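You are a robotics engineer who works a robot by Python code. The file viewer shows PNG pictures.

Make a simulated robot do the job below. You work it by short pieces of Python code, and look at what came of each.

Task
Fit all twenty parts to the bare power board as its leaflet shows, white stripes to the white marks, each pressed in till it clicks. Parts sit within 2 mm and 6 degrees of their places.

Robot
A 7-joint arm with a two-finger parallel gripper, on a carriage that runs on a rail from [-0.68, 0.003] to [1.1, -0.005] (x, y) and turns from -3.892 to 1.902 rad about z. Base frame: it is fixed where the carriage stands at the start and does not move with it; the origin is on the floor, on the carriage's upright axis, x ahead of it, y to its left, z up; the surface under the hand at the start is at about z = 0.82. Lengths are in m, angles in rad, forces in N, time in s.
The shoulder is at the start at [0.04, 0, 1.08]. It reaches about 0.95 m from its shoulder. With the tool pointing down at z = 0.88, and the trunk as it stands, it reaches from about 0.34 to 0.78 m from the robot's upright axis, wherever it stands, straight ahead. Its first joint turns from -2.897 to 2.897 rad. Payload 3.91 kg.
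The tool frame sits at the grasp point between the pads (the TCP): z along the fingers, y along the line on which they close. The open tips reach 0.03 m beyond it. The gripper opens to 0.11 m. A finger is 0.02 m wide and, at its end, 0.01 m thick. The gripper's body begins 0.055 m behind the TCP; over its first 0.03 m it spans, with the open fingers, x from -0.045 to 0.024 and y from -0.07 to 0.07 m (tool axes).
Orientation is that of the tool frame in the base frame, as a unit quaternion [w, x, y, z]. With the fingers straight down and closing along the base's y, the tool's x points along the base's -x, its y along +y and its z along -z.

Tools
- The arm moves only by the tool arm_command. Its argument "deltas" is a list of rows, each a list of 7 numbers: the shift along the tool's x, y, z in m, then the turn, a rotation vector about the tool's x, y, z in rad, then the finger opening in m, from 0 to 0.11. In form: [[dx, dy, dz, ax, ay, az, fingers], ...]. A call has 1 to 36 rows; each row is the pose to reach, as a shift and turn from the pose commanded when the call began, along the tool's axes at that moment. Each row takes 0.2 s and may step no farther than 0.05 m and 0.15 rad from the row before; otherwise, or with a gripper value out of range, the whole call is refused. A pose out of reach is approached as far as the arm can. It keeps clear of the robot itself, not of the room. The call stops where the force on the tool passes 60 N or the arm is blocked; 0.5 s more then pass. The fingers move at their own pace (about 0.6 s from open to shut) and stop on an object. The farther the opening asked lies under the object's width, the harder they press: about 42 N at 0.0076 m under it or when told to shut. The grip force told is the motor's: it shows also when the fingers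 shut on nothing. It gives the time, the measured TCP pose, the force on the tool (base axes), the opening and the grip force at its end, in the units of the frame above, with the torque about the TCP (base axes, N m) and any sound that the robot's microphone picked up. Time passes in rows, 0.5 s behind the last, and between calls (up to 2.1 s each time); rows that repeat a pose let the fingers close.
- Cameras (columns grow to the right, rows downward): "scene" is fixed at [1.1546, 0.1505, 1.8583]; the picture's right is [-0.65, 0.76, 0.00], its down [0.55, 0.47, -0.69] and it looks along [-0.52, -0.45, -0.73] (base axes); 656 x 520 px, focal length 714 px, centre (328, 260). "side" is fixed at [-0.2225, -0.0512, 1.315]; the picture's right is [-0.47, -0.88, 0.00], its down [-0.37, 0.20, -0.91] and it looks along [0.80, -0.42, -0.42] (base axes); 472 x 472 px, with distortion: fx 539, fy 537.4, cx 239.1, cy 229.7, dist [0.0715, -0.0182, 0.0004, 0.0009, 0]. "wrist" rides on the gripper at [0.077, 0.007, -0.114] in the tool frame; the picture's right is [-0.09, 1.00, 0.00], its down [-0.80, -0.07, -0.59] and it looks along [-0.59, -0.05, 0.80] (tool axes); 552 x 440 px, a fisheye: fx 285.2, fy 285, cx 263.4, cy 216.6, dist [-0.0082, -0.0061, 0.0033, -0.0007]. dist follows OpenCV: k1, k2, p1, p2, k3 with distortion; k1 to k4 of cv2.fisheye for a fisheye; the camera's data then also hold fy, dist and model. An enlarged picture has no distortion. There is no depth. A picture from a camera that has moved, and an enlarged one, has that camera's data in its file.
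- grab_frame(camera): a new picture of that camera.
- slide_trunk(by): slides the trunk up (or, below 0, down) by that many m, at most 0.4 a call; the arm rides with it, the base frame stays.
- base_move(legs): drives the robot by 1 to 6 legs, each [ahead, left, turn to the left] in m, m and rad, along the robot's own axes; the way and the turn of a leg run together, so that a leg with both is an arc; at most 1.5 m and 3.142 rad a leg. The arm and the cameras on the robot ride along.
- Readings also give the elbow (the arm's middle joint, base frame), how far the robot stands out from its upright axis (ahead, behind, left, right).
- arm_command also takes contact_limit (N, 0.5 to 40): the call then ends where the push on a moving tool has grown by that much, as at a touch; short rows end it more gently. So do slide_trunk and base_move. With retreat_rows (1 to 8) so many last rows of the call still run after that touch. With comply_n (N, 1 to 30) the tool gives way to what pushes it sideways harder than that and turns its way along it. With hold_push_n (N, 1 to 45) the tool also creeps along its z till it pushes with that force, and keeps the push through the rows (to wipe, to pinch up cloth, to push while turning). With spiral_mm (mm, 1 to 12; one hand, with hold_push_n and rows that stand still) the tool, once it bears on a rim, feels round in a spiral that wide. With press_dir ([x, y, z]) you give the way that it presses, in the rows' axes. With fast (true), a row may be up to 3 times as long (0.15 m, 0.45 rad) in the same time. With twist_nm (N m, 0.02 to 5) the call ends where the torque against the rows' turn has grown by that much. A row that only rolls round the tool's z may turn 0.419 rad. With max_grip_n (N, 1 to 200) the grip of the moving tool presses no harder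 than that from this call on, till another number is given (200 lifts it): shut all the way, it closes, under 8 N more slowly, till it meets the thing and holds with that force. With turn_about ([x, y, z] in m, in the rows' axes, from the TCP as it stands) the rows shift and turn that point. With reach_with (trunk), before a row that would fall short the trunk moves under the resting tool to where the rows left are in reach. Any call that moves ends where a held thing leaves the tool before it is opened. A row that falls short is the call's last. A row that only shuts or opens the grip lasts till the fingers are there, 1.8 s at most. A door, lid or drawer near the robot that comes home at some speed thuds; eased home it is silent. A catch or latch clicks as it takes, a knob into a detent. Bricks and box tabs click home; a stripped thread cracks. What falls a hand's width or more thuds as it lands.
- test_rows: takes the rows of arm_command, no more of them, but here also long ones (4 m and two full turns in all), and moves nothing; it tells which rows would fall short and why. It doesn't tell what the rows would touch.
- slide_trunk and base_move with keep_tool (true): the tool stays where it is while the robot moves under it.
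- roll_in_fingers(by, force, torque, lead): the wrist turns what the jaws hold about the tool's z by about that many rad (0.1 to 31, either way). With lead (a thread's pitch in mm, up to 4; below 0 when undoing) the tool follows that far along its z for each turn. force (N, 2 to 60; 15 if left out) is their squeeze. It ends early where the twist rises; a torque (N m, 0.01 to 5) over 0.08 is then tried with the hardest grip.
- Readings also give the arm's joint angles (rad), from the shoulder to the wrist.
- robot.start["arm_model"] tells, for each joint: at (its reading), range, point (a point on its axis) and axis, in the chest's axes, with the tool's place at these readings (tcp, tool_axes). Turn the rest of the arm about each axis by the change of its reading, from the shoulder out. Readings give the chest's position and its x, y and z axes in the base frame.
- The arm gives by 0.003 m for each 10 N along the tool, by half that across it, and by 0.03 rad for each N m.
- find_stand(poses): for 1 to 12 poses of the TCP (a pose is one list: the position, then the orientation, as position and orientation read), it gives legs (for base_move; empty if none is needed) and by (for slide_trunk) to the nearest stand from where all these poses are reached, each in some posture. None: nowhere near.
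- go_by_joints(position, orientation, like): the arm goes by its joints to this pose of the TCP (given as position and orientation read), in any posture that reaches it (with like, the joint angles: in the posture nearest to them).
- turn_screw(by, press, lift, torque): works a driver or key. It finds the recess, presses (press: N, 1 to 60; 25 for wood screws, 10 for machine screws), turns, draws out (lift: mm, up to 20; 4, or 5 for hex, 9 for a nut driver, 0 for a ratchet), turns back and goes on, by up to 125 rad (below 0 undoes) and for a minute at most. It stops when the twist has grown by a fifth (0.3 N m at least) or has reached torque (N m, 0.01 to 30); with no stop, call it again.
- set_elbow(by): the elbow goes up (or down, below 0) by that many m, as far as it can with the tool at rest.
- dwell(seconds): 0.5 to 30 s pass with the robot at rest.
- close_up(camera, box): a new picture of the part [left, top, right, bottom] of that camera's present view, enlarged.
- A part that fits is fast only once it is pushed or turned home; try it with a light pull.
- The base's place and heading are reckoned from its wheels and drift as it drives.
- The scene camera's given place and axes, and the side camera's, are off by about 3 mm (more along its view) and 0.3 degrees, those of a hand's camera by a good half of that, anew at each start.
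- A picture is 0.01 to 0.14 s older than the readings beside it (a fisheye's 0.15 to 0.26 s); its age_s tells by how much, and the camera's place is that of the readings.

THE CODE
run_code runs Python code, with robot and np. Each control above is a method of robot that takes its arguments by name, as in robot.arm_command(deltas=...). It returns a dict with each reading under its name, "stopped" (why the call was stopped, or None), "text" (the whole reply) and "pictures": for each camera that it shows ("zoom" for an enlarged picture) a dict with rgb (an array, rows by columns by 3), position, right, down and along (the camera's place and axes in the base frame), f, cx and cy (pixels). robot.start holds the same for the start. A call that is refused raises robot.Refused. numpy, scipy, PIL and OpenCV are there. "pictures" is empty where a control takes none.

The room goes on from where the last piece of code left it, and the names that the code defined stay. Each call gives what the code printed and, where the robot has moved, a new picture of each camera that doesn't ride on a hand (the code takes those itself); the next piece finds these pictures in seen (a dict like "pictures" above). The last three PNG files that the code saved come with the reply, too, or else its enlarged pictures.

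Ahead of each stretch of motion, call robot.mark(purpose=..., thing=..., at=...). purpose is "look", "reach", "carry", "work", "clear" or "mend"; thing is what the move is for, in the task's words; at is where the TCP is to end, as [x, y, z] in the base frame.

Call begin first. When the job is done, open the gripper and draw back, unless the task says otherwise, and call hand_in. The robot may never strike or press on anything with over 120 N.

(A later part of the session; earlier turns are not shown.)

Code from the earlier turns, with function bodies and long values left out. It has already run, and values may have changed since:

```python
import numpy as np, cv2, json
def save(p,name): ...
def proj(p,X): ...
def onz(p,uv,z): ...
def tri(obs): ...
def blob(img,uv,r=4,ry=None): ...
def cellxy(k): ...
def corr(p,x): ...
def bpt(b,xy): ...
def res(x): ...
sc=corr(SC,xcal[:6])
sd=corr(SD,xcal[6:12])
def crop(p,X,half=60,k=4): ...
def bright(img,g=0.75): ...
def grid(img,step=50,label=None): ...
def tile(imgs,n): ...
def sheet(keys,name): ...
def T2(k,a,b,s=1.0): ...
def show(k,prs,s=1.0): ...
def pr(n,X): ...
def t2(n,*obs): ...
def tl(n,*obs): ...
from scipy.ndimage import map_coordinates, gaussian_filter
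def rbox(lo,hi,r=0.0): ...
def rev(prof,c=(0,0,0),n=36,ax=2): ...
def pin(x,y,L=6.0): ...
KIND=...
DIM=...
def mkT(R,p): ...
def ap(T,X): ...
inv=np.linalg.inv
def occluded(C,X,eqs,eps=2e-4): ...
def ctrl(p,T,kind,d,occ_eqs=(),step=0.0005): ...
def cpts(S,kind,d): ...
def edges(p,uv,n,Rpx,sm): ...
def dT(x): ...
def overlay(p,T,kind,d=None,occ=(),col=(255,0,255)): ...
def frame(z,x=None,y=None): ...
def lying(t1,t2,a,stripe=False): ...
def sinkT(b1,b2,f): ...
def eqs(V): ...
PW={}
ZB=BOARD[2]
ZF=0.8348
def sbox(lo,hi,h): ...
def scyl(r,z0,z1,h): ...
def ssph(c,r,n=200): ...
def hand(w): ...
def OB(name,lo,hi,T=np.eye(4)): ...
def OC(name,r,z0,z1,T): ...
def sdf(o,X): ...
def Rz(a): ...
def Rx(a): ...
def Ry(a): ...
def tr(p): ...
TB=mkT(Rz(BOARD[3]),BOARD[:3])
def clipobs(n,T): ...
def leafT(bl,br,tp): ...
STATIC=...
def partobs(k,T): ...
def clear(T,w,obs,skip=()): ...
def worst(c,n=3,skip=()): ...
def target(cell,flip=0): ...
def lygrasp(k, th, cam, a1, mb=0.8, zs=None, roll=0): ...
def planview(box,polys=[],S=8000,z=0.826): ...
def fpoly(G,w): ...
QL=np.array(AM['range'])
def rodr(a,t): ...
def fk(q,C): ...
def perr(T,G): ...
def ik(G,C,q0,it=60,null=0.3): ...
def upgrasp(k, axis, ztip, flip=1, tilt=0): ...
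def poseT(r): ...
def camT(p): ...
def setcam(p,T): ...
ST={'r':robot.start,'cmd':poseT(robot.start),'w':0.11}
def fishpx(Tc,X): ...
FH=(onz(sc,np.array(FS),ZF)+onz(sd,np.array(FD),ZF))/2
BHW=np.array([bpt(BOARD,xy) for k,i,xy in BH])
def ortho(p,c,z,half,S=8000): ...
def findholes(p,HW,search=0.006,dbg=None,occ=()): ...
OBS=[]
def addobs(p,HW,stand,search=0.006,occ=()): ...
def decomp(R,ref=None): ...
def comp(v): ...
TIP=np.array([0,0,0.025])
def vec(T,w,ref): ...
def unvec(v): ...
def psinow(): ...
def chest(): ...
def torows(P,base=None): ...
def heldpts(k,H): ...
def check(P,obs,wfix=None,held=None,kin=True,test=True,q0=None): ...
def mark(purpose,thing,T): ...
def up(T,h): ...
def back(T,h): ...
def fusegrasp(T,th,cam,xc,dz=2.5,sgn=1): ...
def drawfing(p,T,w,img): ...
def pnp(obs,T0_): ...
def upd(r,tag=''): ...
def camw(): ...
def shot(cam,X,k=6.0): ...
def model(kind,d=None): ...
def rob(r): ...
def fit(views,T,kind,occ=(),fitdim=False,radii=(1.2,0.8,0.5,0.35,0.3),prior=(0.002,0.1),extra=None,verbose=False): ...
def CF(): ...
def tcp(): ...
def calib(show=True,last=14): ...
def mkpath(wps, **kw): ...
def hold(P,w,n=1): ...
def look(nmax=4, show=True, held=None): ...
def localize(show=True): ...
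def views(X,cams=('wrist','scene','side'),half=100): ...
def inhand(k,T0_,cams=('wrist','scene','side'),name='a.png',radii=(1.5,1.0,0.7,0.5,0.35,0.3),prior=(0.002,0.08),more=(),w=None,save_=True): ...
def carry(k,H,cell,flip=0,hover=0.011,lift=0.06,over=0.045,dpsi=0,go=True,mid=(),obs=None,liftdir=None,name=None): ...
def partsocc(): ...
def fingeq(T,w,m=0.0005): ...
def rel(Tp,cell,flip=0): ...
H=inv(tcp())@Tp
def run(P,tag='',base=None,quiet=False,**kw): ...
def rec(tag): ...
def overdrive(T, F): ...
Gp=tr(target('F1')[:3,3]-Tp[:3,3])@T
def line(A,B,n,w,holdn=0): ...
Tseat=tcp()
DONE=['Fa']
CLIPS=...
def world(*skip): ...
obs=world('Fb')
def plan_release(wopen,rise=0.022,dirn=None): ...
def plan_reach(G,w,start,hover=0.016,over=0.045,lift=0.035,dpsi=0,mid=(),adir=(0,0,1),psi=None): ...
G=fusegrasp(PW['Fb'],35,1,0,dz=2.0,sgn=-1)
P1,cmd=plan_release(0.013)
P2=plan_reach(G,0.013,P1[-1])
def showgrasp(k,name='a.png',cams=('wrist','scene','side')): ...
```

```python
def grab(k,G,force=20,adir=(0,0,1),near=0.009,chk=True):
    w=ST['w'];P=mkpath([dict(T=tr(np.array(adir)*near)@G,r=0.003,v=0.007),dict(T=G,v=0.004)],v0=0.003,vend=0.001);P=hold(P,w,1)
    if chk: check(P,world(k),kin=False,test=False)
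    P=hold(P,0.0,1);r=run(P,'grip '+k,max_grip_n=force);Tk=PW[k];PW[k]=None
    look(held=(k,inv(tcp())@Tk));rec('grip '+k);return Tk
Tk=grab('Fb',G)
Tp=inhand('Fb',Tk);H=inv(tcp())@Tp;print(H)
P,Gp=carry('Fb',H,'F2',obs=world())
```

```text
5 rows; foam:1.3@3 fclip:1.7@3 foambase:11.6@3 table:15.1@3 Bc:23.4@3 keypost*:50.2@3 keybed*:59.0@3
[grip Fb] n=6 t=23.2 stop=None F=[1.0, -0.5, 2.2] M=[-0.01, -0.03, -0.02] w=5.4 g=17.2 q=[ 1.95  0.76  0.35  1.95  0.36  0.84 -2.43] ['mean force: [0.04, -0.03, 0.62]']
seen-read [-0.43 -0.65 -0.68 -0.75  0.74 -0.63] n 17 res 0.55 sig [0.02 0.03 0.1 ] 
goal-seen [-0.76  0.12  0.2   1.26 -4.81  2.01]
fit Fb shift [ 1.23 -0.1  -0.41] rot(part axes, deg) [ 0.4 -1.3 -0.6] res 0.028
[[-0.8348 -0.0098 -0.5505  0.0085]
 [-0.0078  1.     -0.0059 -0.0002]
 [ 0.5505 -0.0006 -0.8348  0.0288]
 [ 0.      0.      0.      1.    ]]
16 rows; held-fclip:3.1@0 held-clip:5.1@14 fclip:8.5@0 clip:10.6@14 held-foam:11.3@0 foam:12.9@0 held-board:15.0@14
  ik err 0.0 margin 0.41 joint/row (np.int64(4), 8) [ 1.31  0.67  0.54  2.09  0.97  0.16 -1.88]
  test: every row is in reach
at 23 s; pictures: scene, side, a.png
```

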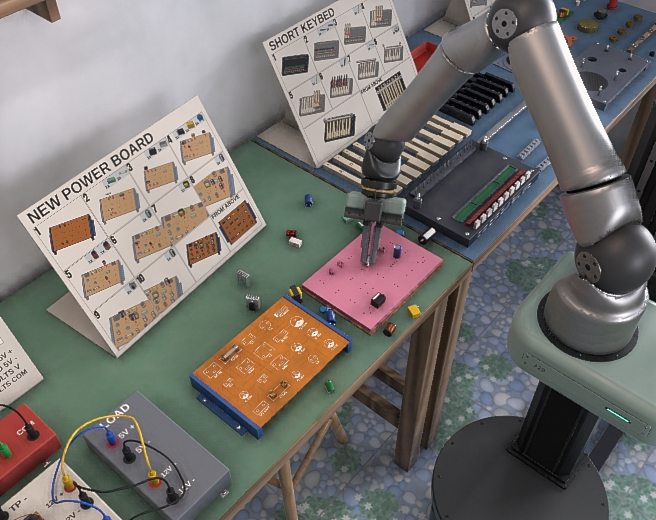

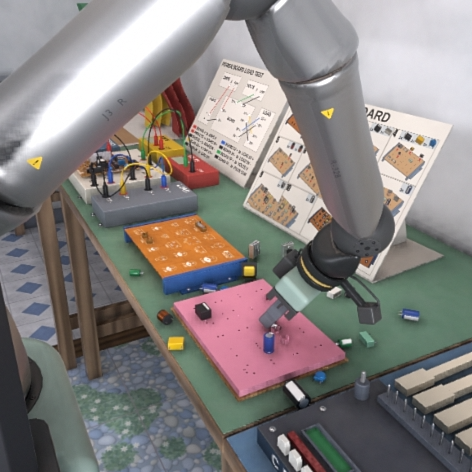

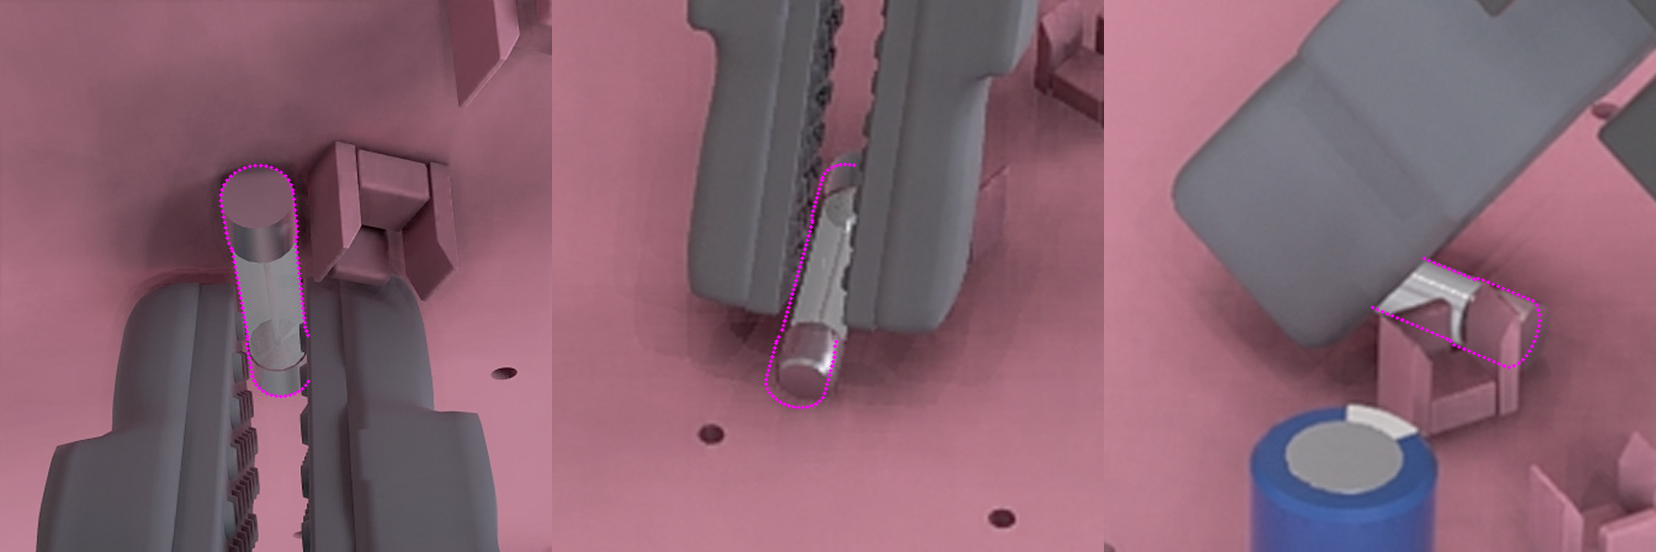

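```python
_findholes=findholes
def rimfit(p,Y,board):
    S=16000;im=ortho(p,Y,Y[2],0.0026,S).astype(float);g=np.log(8+(im[...,2] if board else im.mean(2)));g=gaussian_filter(g,1.0);c=np.full(2,(g.shape[0]-1)/2);c0=c.copy()
    t=np.arange(40)*2*np.pi/40;u=np.c_[np.cos(t),np.sin(t)];r0=RH[board]*S/1000
    for span in(0.55,0.3):
        rr=r0+np.linspace(-span,span,45)*S/1000;q=c+u[:,None]*rr[None,:,None];pr_=np.exp(map_coordinates(g,[q[...,1],q[...,0]],order=1));d=np.gradient(pr_,axis=1)
        i=d[:,1:-1].argmax(1)+1;r=rr[i];w=np.clip(d[np.arange(40),i]/np.median(d.max(1)),0,1)
        A_=np.c_[u,np.ones(40)];ww=w.copy()
        for it in range(4):
            x=np.linalg.lstsq(A_*ww[:,None],r*ww,rcond=None)[0];e=(r-A_@x)/S*1000;ww=w/np.sqrt(1+(e/0.06)**2)
        c=c+x[:2];r0=x[2]
    return Y+np.r_[(c-c0)/S,0],r0/S*1000,np.median(np.abs(e))
RH={True:1.05,False:1.25}
def findholes(p,HW,search=0.006,dbg=None,occ=()):
    out=[]
    for X,uv in _findholes(p,HW,search,occ=occ):
        b=bool(X[2]>0.845);Y,r,e=rimfit(p,onz(p,uv,X[2]),b)
        if dbg is not None: dbg.append((r,e,*((Y-onz(p,uv,X[2]))[:2]*1000)))
        if abs(r-RH[b])<0.3 and e<0.12: out.append((X,proj(p,Y)))
    return out
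for X,HW in(((0.37,-0.37,ZF),FH),((0.45,-0.39,ZF),FH),((0.58,-0.42,ZB),BHW)):
    p=shot('wrist',X);d=[];findholes(p,HW,0.004,d,fingeq(tcp(),0.006,0.002));print(np.round(d,2))
p=shot('scene',(0.62,-0.4,ZB));d=[];o=findholes(p,BHW,0.003,d);print(np.mean(d,0),np.mean([onz(p,uv,ZB)-X for X,uv in o],0)*1000)
d=[];o=findholes(sc,FH,0.002,d);print(np.mean(d,0),np.mean([onz(sc,uv,ZF)-X for X,uv in o],0)*1000,len(o))
d=[];o=findholes(sd,FH,0.002,d);print(np.mean(d,0),np.mean([onz(sd,uv,ZF)-X for X,uv in o],0)*1000,len(o))
d=[];o=findholes(sc,BHW,0.002,d);print(np.mean(d,0),np.mean([onz(sc,uv,ZB)-X for X,uv in o],0)*1000,len(o))
d=[];o=findholes(sd,BHW,0.002,d);print(np.mean(d,0),np.mean([onz(sd,uv,ZB)-X for X,uv in o],0)*1000,len(o))
OBS[:]=[o for o in OBS if o[2].tobytes()!=ST['raw'].tobytes()]
look(held=('Fb',H),nmax=6)
Tp=inhand('Fb',Tk);print(inv(tcp())@Tp)
```

```text
[[ 1.17  0.07 -0.24  0.68]
 [ 1.49  0.01  0.33  0.06]
 [ 1.49  0.01  0.33  0.01]
 [ 1.48  0.02  0.39 -0.12]
 [ 1.47  0.02  0.38 -0.09]
 [ 1.46  0.02  0.34 -0.1 ]
 [ 1.47  0.03  0.37 -0.01]]
[[ 1.25  0.13 -0.29 -0.03]
 [ 1.34  0.18  0.05  0.18]]
[]
[ 1.1365  0.0271 -0.0093 -0.0548] [-0.0078  0.0007  0.    ]
[ 1.4198  0.0272  0.0112 -0.1812] [-0.0027 -0.0934  0.    ] 36
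[ 1.4455  0.0265  0.2569 -0.2382] [ 0.1692 -0.153   0.    ] 36
[ 1.1362  0.0272  0.0065 -0.0225] [0.0093 0.0065 0.    ] 45
[ 1.087   0.0605  0.0153 -0.0299] [ 0.0213 -0.0192  0.    ] 44
seen-read [-0.55 -0.7  -1.02  3.57 -0.16  0.58] n 21 res 0.2 sig [0.02 0.02 0.05] 
goal-seen [-0.63  0.17  0.54 -3.05 -3.91  0.78]
fit Fb shift [ 0.62 -0.23 -0.36] rot(part axes, deg) [ 0.9 -1.3 -0.3] res 0.028
[[-0.8331 -0.0107 -0.553   0.0087]
 [-0.005   0.9999 -0.0119 -0.0002]
 [ 0.553  -0.0071 -0.8331  0.0282]
 [ 0.      0.      0.      1.    ]]
at 23 s; pictures: a.png
```

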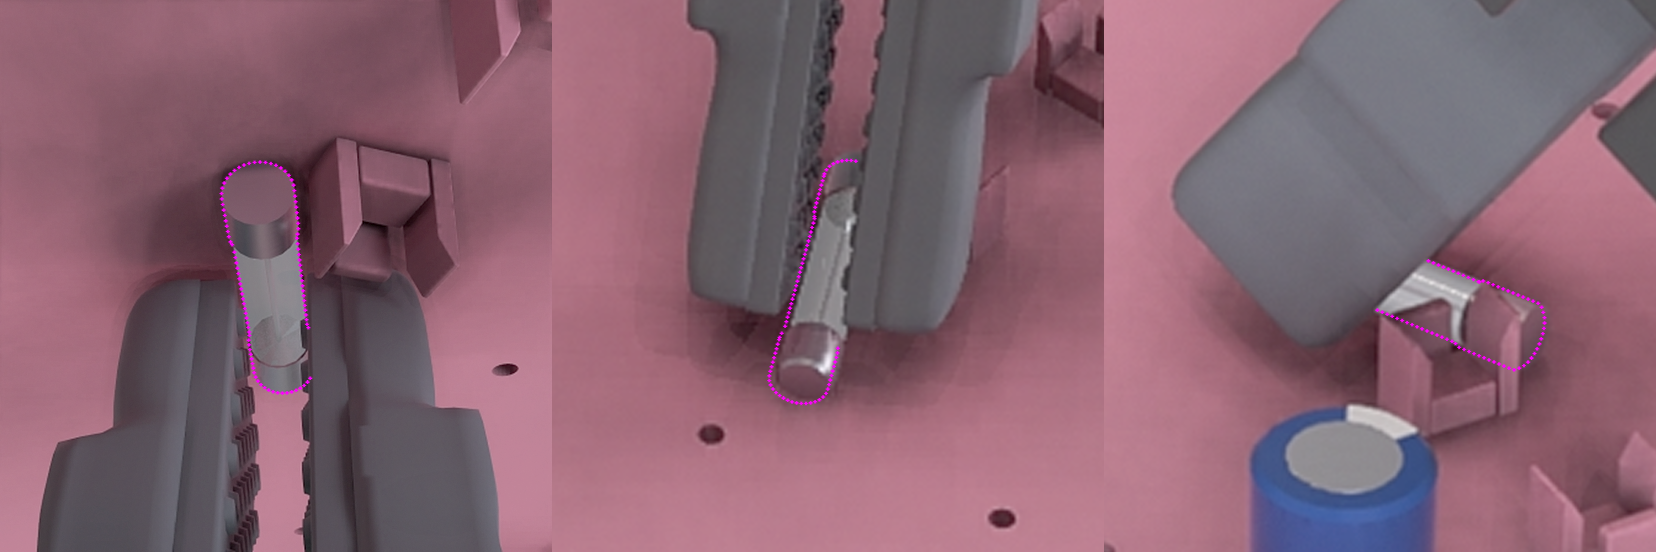

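```python
RH={True:1.14,False:1.46}
a={tuple(X):uv for X,uv in findholes(sc,FH,0.002)};b={tuple(X):uv for X,uv in findholes(sd,FH,0.002)}
Xs=np.array([tri([(sc,a[k]),(sd,b[k])])[0] for k in a if k in b]);print(len(Xs),Xs[:,2].mean(),Xs[:,2].std(),np.polyfit(Xs[:,0],Xs[:,2],1),np.polyfit(Xs[:,1],Xs[:,2],1))
ZF=float(Xs[:,2].mean());FH=np.array([(2*onz(sc,a[k],ZF)+onz(sd,b[k],ZF))/3 for k in a if k in b])
OBS[:]=[o for o in OBS if o[2].tobytes()!=ST['raw'].tobytes()]
look(held=('Fb',H),nmax=6)
Tp=inhand('Fb',Tk,save_=False);H=inv(tcp())@Tp
def carry(k,H,cell,flip=0,hover=0.011,lift=0.06,over=0.04,dpsi=0,mid=(),liftdir=None,Tt=None,chk=True,v=0.036):
    Gp=(target(cell,flip) if Tt is None else Tt)@inv(H);T=tcp();psi=decomp(Gp[:3,:3],psinow()+dpsi)[2]
    L_=up(T,lift) if liftdir is None else tr(np.array(liftdir)*lift)@T
    wps=[dict(T=L_,r=lift*0.6)]+list(mid)+[dict(T=up(Gp,over+hover),psi=psi,r=over*0.8),dict(T=up(Gp,hover),v=0.016)]
    P=mkpath(wps,vend=0.0012,v0=0.004,v=v);P=hold(P,P[-1,6],2)
    if chk: check(P,world(),wfix=ST['r']['gripper_width'],held=(k,H))
    return P,Gp
P,Gp=carry('Fb',H,'F2')
mark('carry','fuse',Gp);r=run(P,'carry Fb')
look(held=('Fb',H));rec('hover F2')
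Tp=inhand('Fb',tcp()@H);H=inv(tcp())@Tp;rel(Tp,'F2');print(H)
```

```text
36 0.8348870235218693 5.214197722670691e-05 [-0.0005  0.8351] [-0.0002  0.8348]
seen-read [-0.48 -0.77 -0.93  3.49 -0.25  0.57] n 21 res 0.26 sig [0.02 0.02 0.05] 
goal-seen [-0.71  0.24  0.45 -2.98 -3.82  0.8 ]
fit Fb shift [ 0.85 -0.23 -0.36] rot(part axes, deg) [-0.1 -1.4 -0.5] res 0.027
17 rows; held-fclip:2.4@0 held-clip:5.1@14 fclip:7.3@0 held-foam:9.4@0 clip:10.1@14 foam:10.8@0 held-board:15.0@14
  ik err 0.0 margin 0.42 joint/row (np.int64(4), 8) [ 1.3   0.67  0.53  2.08  0.97  0.18 -1.88]
  test: every row is in reach
[carry Fb] n=17 t=26.7 stop=None F=[0.3, 0.1, -0.6] M=[-0.02, -0.01, -0.01] w=5.4 g=17.9 q=[ 1.36  0.69  0.6   2.08  0.82  0.15 -1.76] ['mean force: [0.0, -0.21, -0.74]']
seen-read [ 0.29 -0.98 -0.77  2.57  0.63  0.6 ] n 25 res 0.11 sig [0.03 0.05 0.08] 
goal-seen [-0.62  1.27  0.15  0.66  8.38 -1.02]
fit Fb shift [-0.69  0.03  0.42] rot(part axes, deg) [-0.4  1.   0.3] res 0.03
part in place frame: mm [ 0.17 -1.25 11.34] deg [-0.5  0.6  0.4]
[[-0.8239  0.0053 -0.5668  0.009 ]
 [-0.0027  0.9999  0.0132 -0.0001]
 [ 0.5668  0.0124 -0.8238  0.0276]
 [ 0.      0.      0.      1.    ]]
at 27 s; pictures: scene, side, a.png
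```

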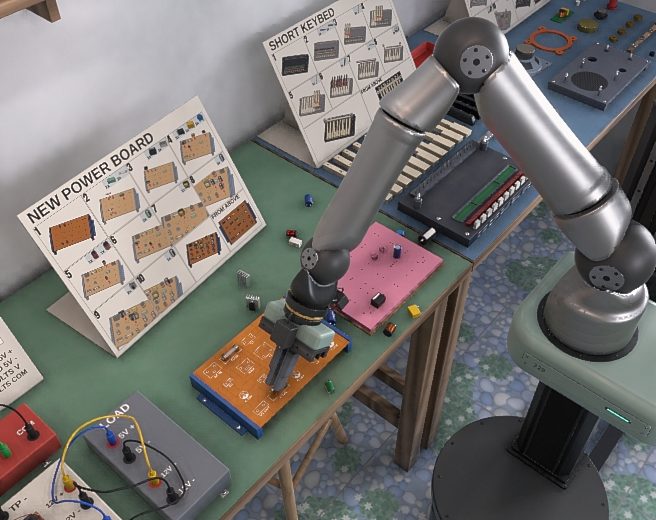

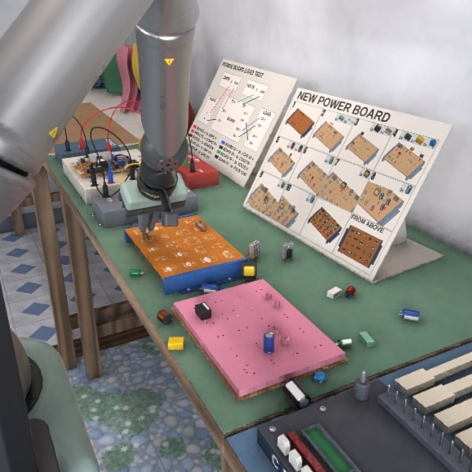

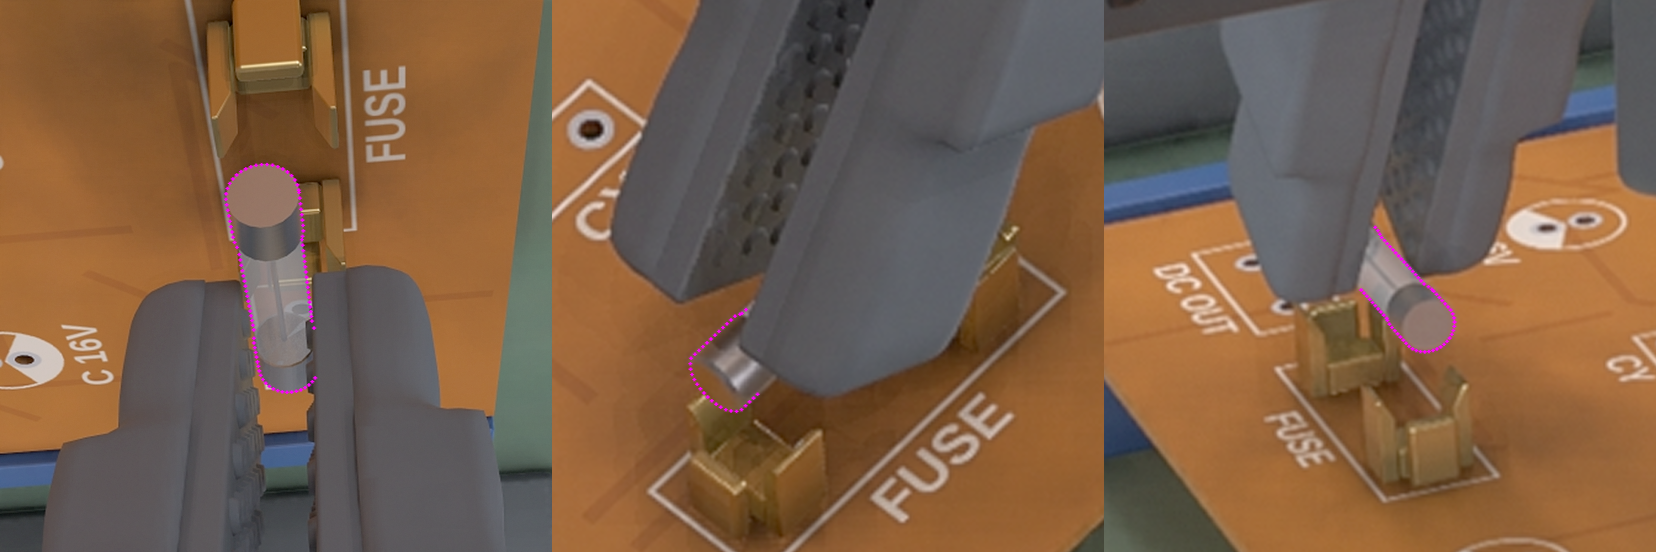

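```python
def insert(k,H,cell,flip=0,align=0.008,over=0.0033,stop=None,Tt=None,**kw):
    Gp=(target(cell,flip) if Tt is None else Tt)@inv(H);ST['Gp']=Gp;mark('work' if stop is None else 'carry',NAME[KIND[k]],Gp)
    end=up(Gp,-over if stop is None else stop)
    P=mkpath([dict(T=up(Gp,align),r=0.001,v=0.003),dict(T=end,v=0.002)],v0=0.002,vend=0.001);P=hold(P,ST['w'],2)
    return run(P,'insert '+k,**kw)
def pull(k,H,h=0.0019):
    cmd=ST['goal'];T0_=tcp();r=run(line(cmd,up(ST['Gp'],h),2,0,3),'pull '+k,base=cmd);look(held=(k,H),show=False);print('rise',((tcp()[:3,3]-T0_[:3,3])*1000).round(2));return r
NAME={'F':'fuse','R':'green resistor','AC':'black AC socket','DC':'white DC socket','CX':'yellow capacitor','CY':'blue disc capacitor','L1':'orange coil','L2':'red coil','G':'green capacitor','T1':'transformer','B':'blue capacitor','S':'heat sink','K':'black capacitor','BR':'bridge'}
r=insert('Fb',H,'F2')
if 'snap' in r['text']: pull('Fb',H)
else: look(held=('Fb',H))
Tp=inhand('Fb',tcp()@H);rel(Tp,'F2')
```

```text
[insert Fb] n=9 t=28.6 stop=None F=[0.6, 1.0, 6.9] M=[0.01, -0.06, 0.03] w=5.4 g=17.2 q=[ 1.41  0.74  0.64  2.09  0.82  0.1  -1.78] ['mean force: [-0.15, -0.21, 7.63]', 'heard: snap']
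[pull Fb] n=5 t=29.7 stop=None F=[2.8, -2.6, -3.2] M=[-0.05, -0.02, -0.01] w=5.4 g=17.4 q=[ 1.4   0.74  0.64  2.09  0.82  0.1  -1.78] ['mean force: [1.97, -2.17, -2.49]']
rise [ 1.71 -0.07 -1.35]
fit Fb shift [ 0.21 -0.04  0.11] rot(part axes, deg) [ 0.1 -0.1  0. ] res 0.034
part in place frame: mm [-0.5   0.02 -0.17] deg [-0.1  0.  -0.1]
at 30 s; pictures: scene, side, a.png
```

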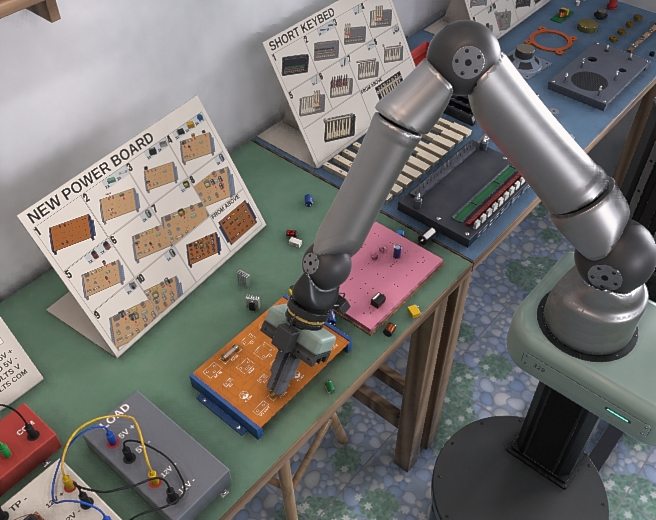

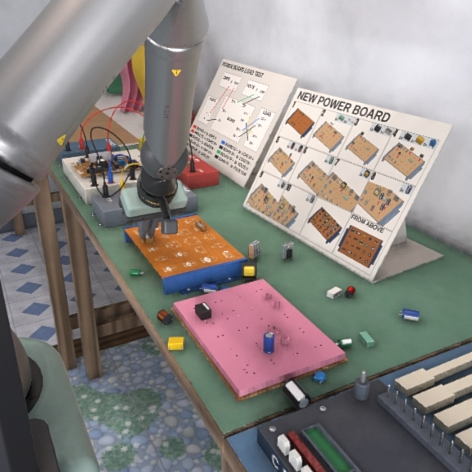

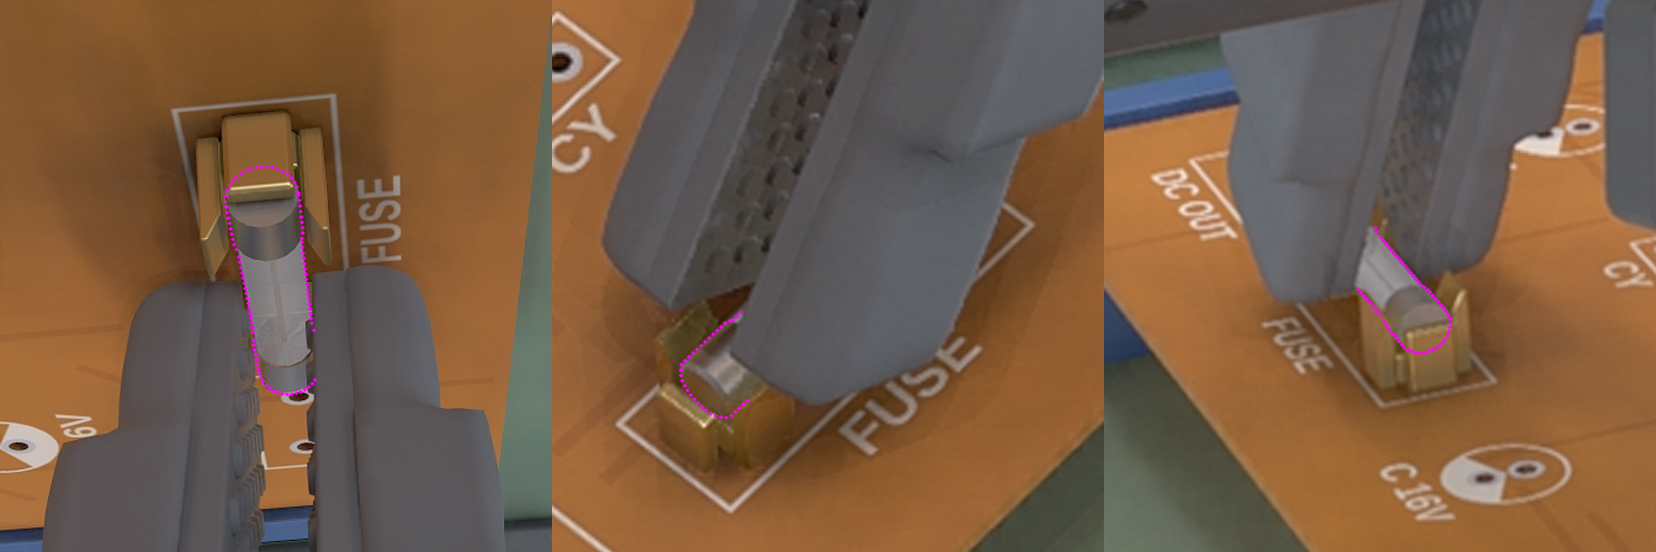

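```python
PW['Fb']=target('F2');DONE.append('Fb')
def leave_and_reach(prev,wopen,k,G,w,go=True,rise=0.022,rdir=None,**kw):
    P1,cmd=plan_release(wopen,rise,rdir);P2=plan_reach(G,w,P1[-1],**kw)
    check(np.vstack([P1,P2]),world(prev))
    if not go: return P1,P2
    mark('clear',NAME[KIND[prev]],unvec(P1[-1]));r=run(P1,'release',base=cmd)
    if r['stopped']: return
    mark('reach',NAME[KIND[k]],G);r=run(P2,'to '+k,base=ST['goal']);look();rec('hover '+k);showgrasp(k)
k='R';th=40;G=lygrasp(k,th,1,20*np.cos(np.radians(th))+0.7,mb=0.7);Hh=inv(G)@PW[k]
print(worst(clear(G,0.033,world(k)),5))
for fl in(0,1):
    Gp=target('R',fl)@inv(Hh);print(fl,-Gp[:3,2],decomp(Gp[:3,:3]),worst(clear(Gp,0.031,world(k)),4))
print(decomp(G[:3,:3]),psinow())
_=leave_and_reach('Fb',0.013,k,G,0.033,go=False)
```

```text
['table:0.7', 'Bc*:8.7', 'Ga:12.0', 'foam:21.6', 'foambase:25.0']
0 [-0.0199 -0.765   0.6437] [ 0.8712 -0.0227 -1.5968] ['board:0.7', 'Sb*:26.1', 'table:30.6', 'clip:38.1']
1 [0.0199 0.765  0.6437] [-0.8712  0.0227  1.5448] ['board:0.7', 'board*:29.7', 'table:30.6', 'clip*:35.0']
[-0.6805  0.1559 -1.7961] -0.006843586237395235
26 rows; clip:2.2@0 board:6.4@0 R:8.6@23 table:16.7@23 Ga:19.8@23 Bc*:23.8@23 foam:32.3@23
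  ik err 0.0 margin 0.27 joint/row (np.int64(4), 17) [ 1.74  0.65  0.24  2.26  0.54 -0.53 -0.39]
  test: every row is in reach
at 30 s; pictures: scene, side
```

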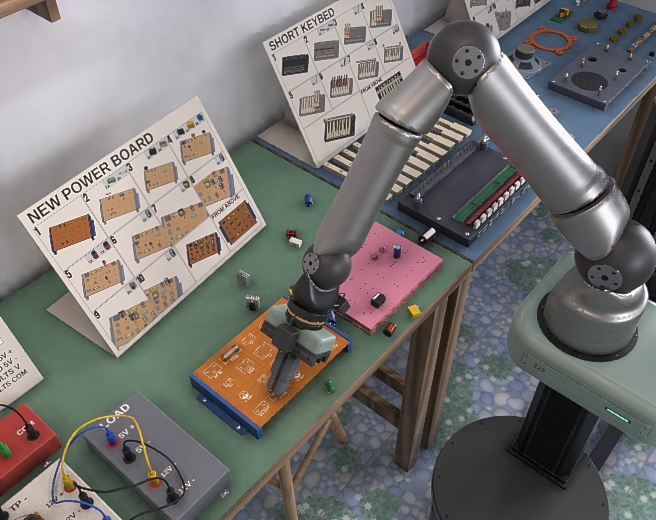

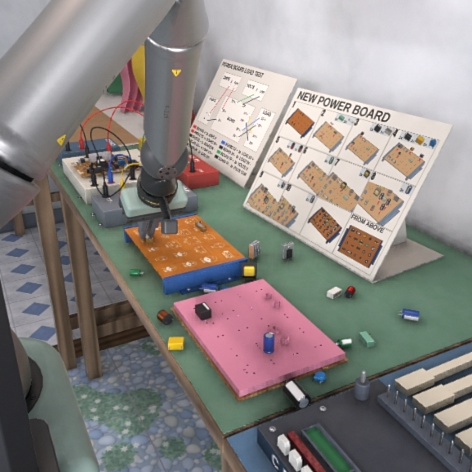

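```python
def ikq(G,psi=None,q0=None):
    C=chest();w=ap(inv(C)@G,(0,0,-0.205));q1=-np.arctan2(w[1],w[0]-0.04);psi=decomp(G[:3,:3],psi)[2]
    q,e,J=ik(G,C,[q1,0.7,0,1.5,0,1.0,np.clip(-psi-q1,-2.8,2.8)] if q0 is None else q0,it=50);m=np.minimum(q-QL[:,0],QL[:,1]-q);return 'e%.1f m%.2f j%d %s'%(e*1000,m.min(),m.argmin()+1,q.round(2)),e,m.min()
s,e,m=ikq(target('R',0)@inv(Hh));print(s)
if e<0.001 and m>0.1: leave_and_reach('Fb',0.013,k,G,0.033)
```

```text
e0.0 m0.33 j6 [1.17 1.16 0.17 1.07 0.26 1.68 0.48]
26 rows; clip:2.2@0 board:6.4@0 R:8.6@23 table:16.7@23 Ga:19.8@23 Bc*:23.8@23 foam:32.3@23
  ik err 0.0 margin 0.27 joint/row (np.int64(4), 17) [ 1.74  0.65  0.24  2.26  0.54 -0.53 -0.39]
  test: every row is in reach
[release] n=3 t=31.0 stop=None F=[-0.1, 0.8, -0.4] M=[0.01, -0.05, 0.01] w=13.4 g=0.0 q=[ 1.37  0.66  0.6   2.09  0.82  0.17 -1.73] []
[to R] n=23 t=35.7 stop=None F=[-0.6, 0.6, 0.2] M=[0.0, 0.0, -0.02] w=33.3 g=0.0 q=[ 1.79  0.65  0.29  2.27  0.58 -0.54 -0.44] ['mean force: [-0.3, -0.22, 0.04]']
seen-read [-0.06 -3.11 -1.03 -0.81  0.3  -0.65] n 6 res 0.26 sig [0.04 0.06 0.17] 
goal-seen [ 2.25  0.23 -3.14  4.43 -3.9   2.45]
at 36 s; pictures: scene, side, a.png
```

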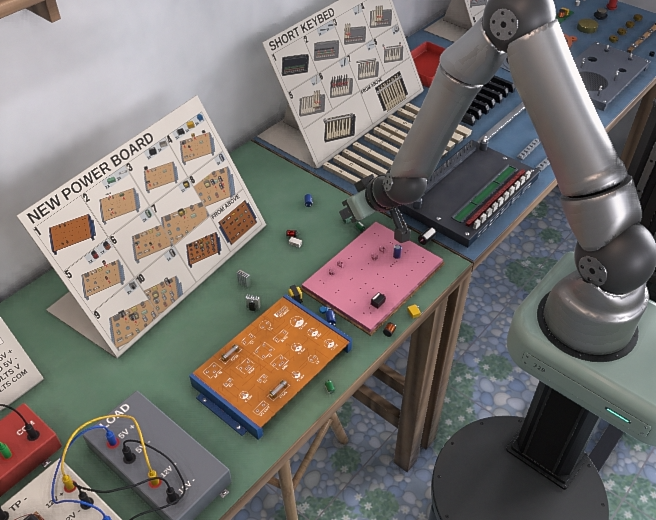

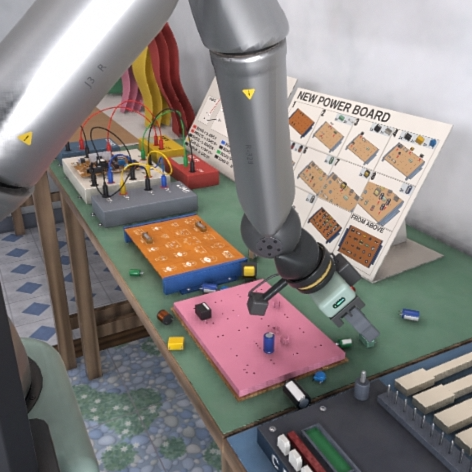

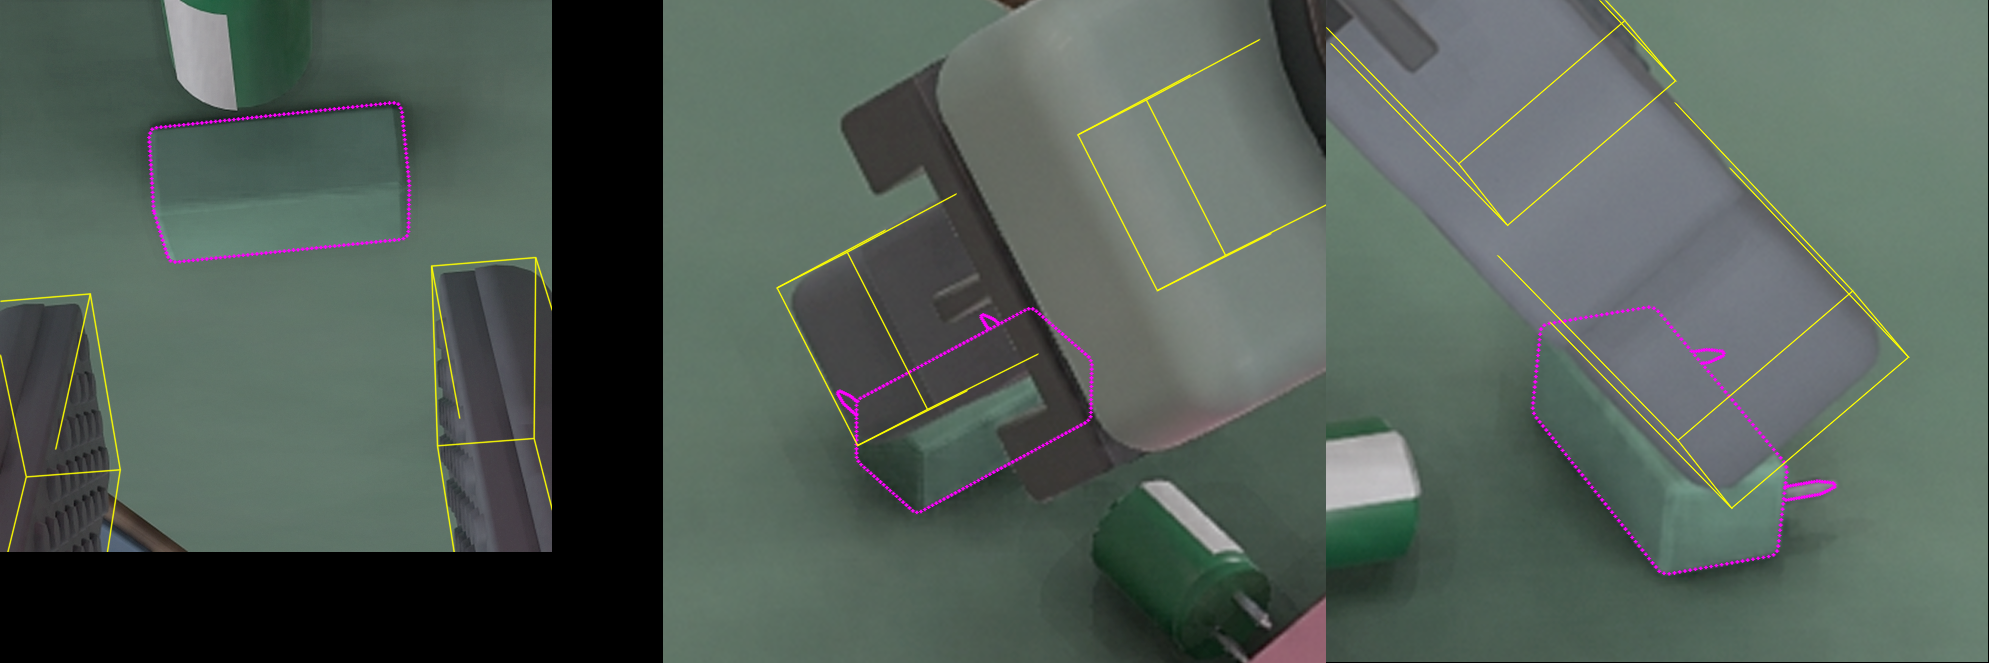

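```python
def fingerfit(name='b.png',cams=('scene','side','wrist')):
    T=tcp();DIM['FG']=[ST['r']['gripper_width']*1000+1.5,10,10.75];X=ap(T,(0,0,0.02));vs=views(X,cams,120)
    oc=[eqs(ap(T,rbox((-.012,-.07,-.06),(.012,.07,0.004))))]+fingeq(T,0.02)[4:]+[eqs(ap(T,ssph((0.087,0.008,-0.127),0.026,40)))]
    for v in vs:
        if v['cam']=='wrist': v['occ']=oc[:1];v['w']=0.5
    Tf,d,e=fit([v for v in vs if v['cam']!='wrist'],T,'FG',oc,radii=(1.5,1,0.6,0.4,0.3),prior=(0.002,0.001));print('fingers: tool',((inv(T)@Tf)[:3,3]*1000).round(2),'world',((Tf-T)[:3,3]*1000).round(2),round(e,3))
    save(tile([overlay(v,Tf,'FG',None,oc) for v in vs],3),name);return Tf
Tf=fingerfit()
Tp,d,e=fit([shot('wrist',ap(PW['R'],(0,0,0.005)))],PW['R'],'R',fingeq(tcp(),0.033),prior=(0.002,0.005));print('R by wrist',perr(PW['R'],Tp)*1000)
```

```text
Traceback (most recent call last):
  File "code45", line 9, in <module>
    Tf=fingerfit()
  File "code45", line 7, in fingerfit
    Tf,d,e=fit([v for v in vs if v['cam']!='wrist'],T,'FG',oc,radii=(1.5,1,0.6,0.4,0.3),prior=(0.002,0.001));print('fingers: tool',((inv(T)@Tf)[:3,3]*1000).round(2),'world',((Tf-T)[:3,3]*1000).round(2),round(e,3))
           ~~~^^^^^^^^^^^^^^^^^^^^^^^^^^^^^^^^^^^^^^^^^^^^^^^^^^^^^^^^^^^^^^^^^^^^^^^^^^^^^^^^^^^^^^^^^^^^^^
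  File "code27", line 21, in fit
    s=least_squares(rs,np.r_[x,d/1000] if fitdim else x,x_scale=np.r_[[1e-3]*3,[.05]*3,[1e-3]*(len(d) if fitdim else 0)],max_nfev=25)
  File "code27", line 15, in rs
    r=np.concatenate([w*rob(((proj(p,ap(Tc,cpts(S,kind,dd) if fitdim else X))-t)*n).sum(1)/pxm/(0.12*R_/0.3)) for p,S,t,n,w,pxm,X in O])
ValueError: need at least one array to concatenate
at 36 s; pictures: 302_zoom.png, 303_zoom.png, 304_zoom.png
```

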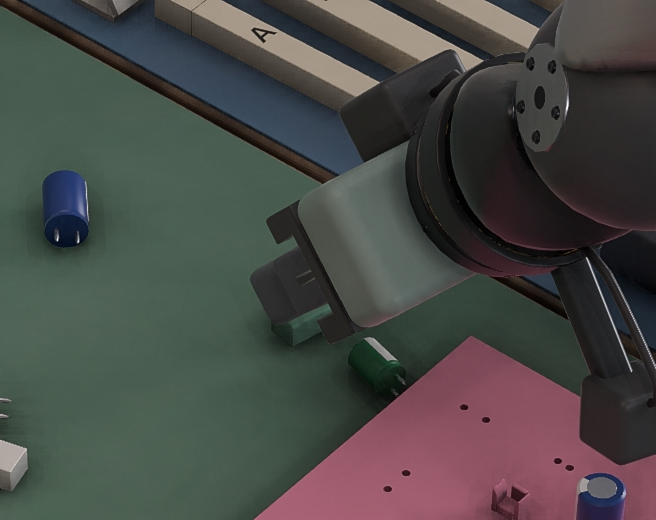

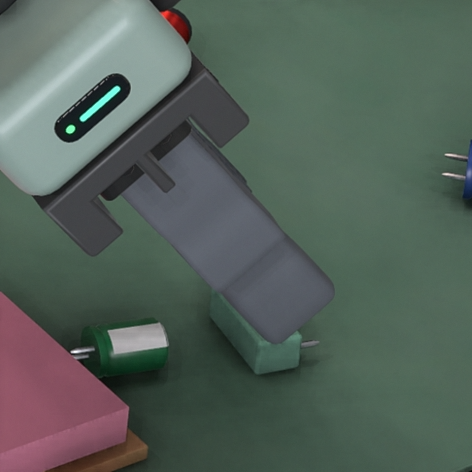

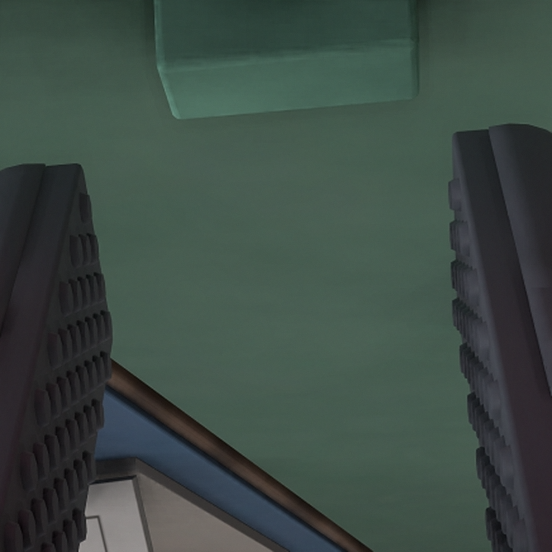

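```python
def fingerfit(name='b.png',cams=('scene','side')):
    T=tcp();w=ST['r']['gripper_width'];DIM['FG']=[w*1000+1.5,10,10.75];X=ap(T,(0,0,0.02));vs=views(X,cams,120)
    oc=[eqs(ap(T,rbox((-.0115,s*(w/2-.001),-.06),(.0115,s*(w/2+.016),0.003)))) for s in(-1,1)]+fingeq(T,0.02)[4:]+[eqs(ap(T,ssph((0.087,0.008,-0.127),0.026,40)))]
    Tf,d,e=fit(vs,T,'FG',oc,radii=(1.5,1,0.6,0.4,0.3),prior=(0.002,0.001));print('fingers: tool',((inv(T)@Tf)[:3,3]*1000).round(2),'world',((Tf-T)[:3,3]*1000).round(2),round(e,3))
    save(tile([overlay(v,Tf,'FG',None,oc) for v in vs],3),name);return Tf
Tf=fingerfit()
Tp,d,e=fit([shot('wrist',ap(PW['R'],(0,0,0.005)))],PW['R'],'R',fingeq(tcp(),0.033),prior=(0.002,0.005));print('R by wrist',perr(PW['R'],Tp)*1000)
```

```text
fingers: tool [ 0.2   0.1  -1.59] world [0.37 1.13 1.08] 0.017
R by wrist [-0.1379 -0.2916 -0.0917 -0.9008 -6.1142 -1.7774]
at 36 s; pictures: b.png
```

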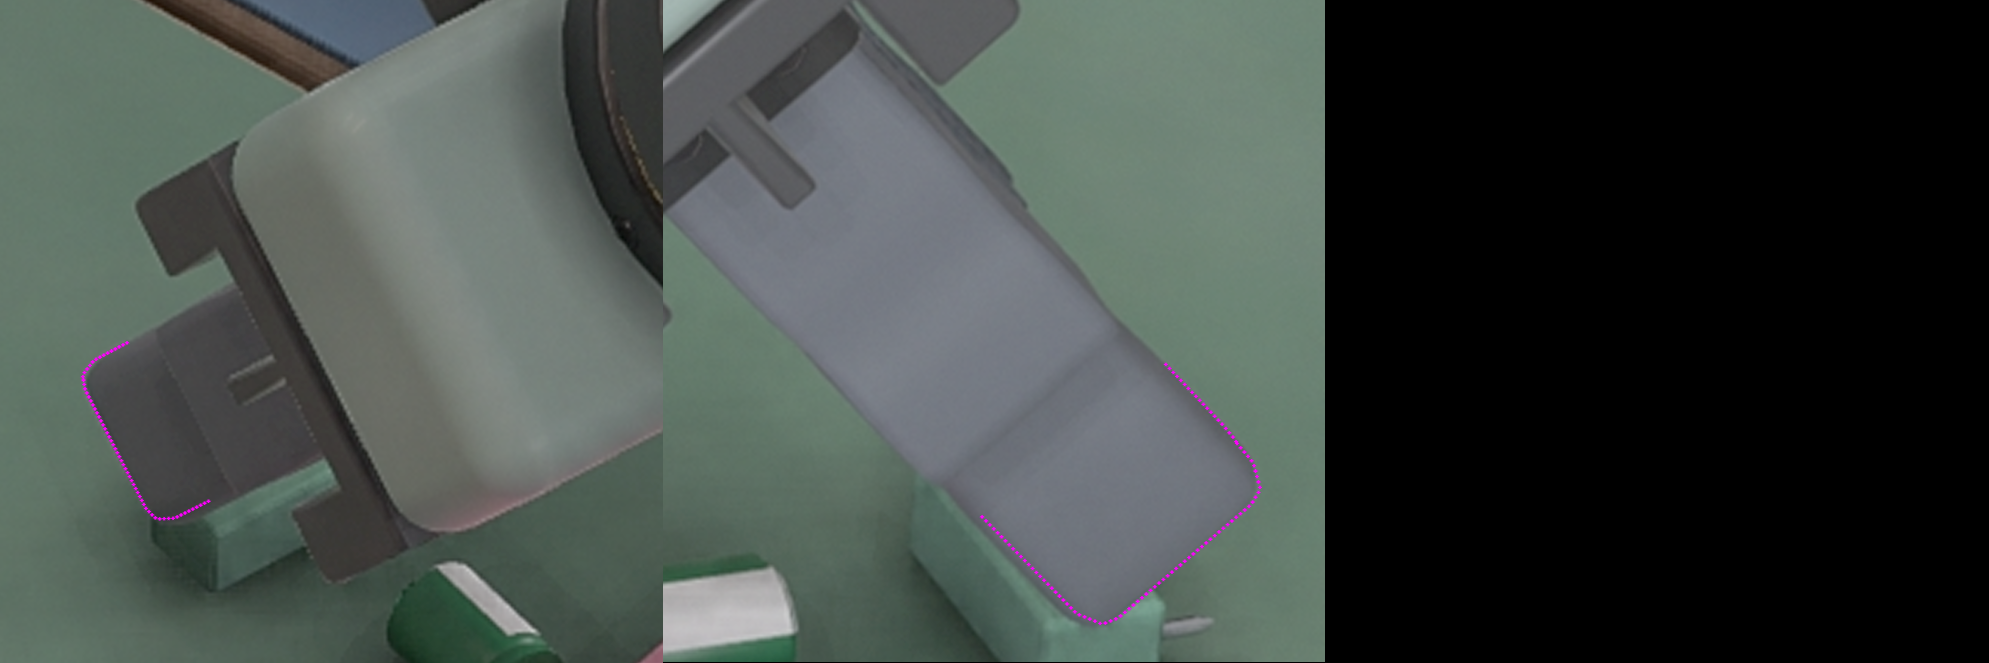

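```python
G=lygrasp('R',th,1,20*np.cos(np.radians(th))+0.4,mb=0.0)
Tk=grab('R',G,force=22)
Tp=inhand('R',Tk);H=inv(tcp())@Tp;print(H)
Tf=fingerfit()
P,Gp=carry('R',H,'R',0,hover=0.012)
```

```text
6 rows; table:-0.0@4 Bc*:7.9@4 Ga:11.8@4 foam:21.4@4 foambase:24.7@4 fclip*:36.8@4 table*:46.1@4
[grip R] n=7 t=38.1 stop=None F=[-0.5, 0.2, 3.6] M=[0.01, 0.01, -0.04] w=24.9 g=19.5 q=[ 1.8   0.71  0.31  2.26  0.56 -0.59 -0.44] ['mean force: [-0.87, 0.02, 2.95]']
seen-read [-0.75 -1.09 -1.47  0.71 -0.84 -0.61] n 8 res 0.09 sig [0.06 0.05 0.08] 
goal-seen [-1.53 -1.15  0.8   4.53  0.44  1.02]
fit R shift [ 0.81 -0.15  0.52] rot(part axes, deg) [-0.5 -0.5 -1.2] res 0.025
[[ 0.0084  0.6409  0.7676 -0.007 ]
 [ 1.     -0.0021 -0.0092 -0.0004]
 [-0.0043  0.7676 -0.6409  0.0363]
 [ 0.      0.      0.      1.    ]]
fingers: tool [ 0.34 -0.26 -1.39] world [0.01 1.19 0.84] 0.024
20 rows; held-board:6.0@17 table:9.0@0 held-table:10.1@0 Ga:12.1@0 board:13.5@17 Bc*:16.5@0 foam:26.5@0
  ik err 0.0 margin 0.20 joint/row (np.int64(6), 15) [ 1.02  1.14 -0.1   1.07  0.44  1.75  0.36]
  test: every row is in reach
at 38 s; pictures: scene, side, a.png, b.png
```

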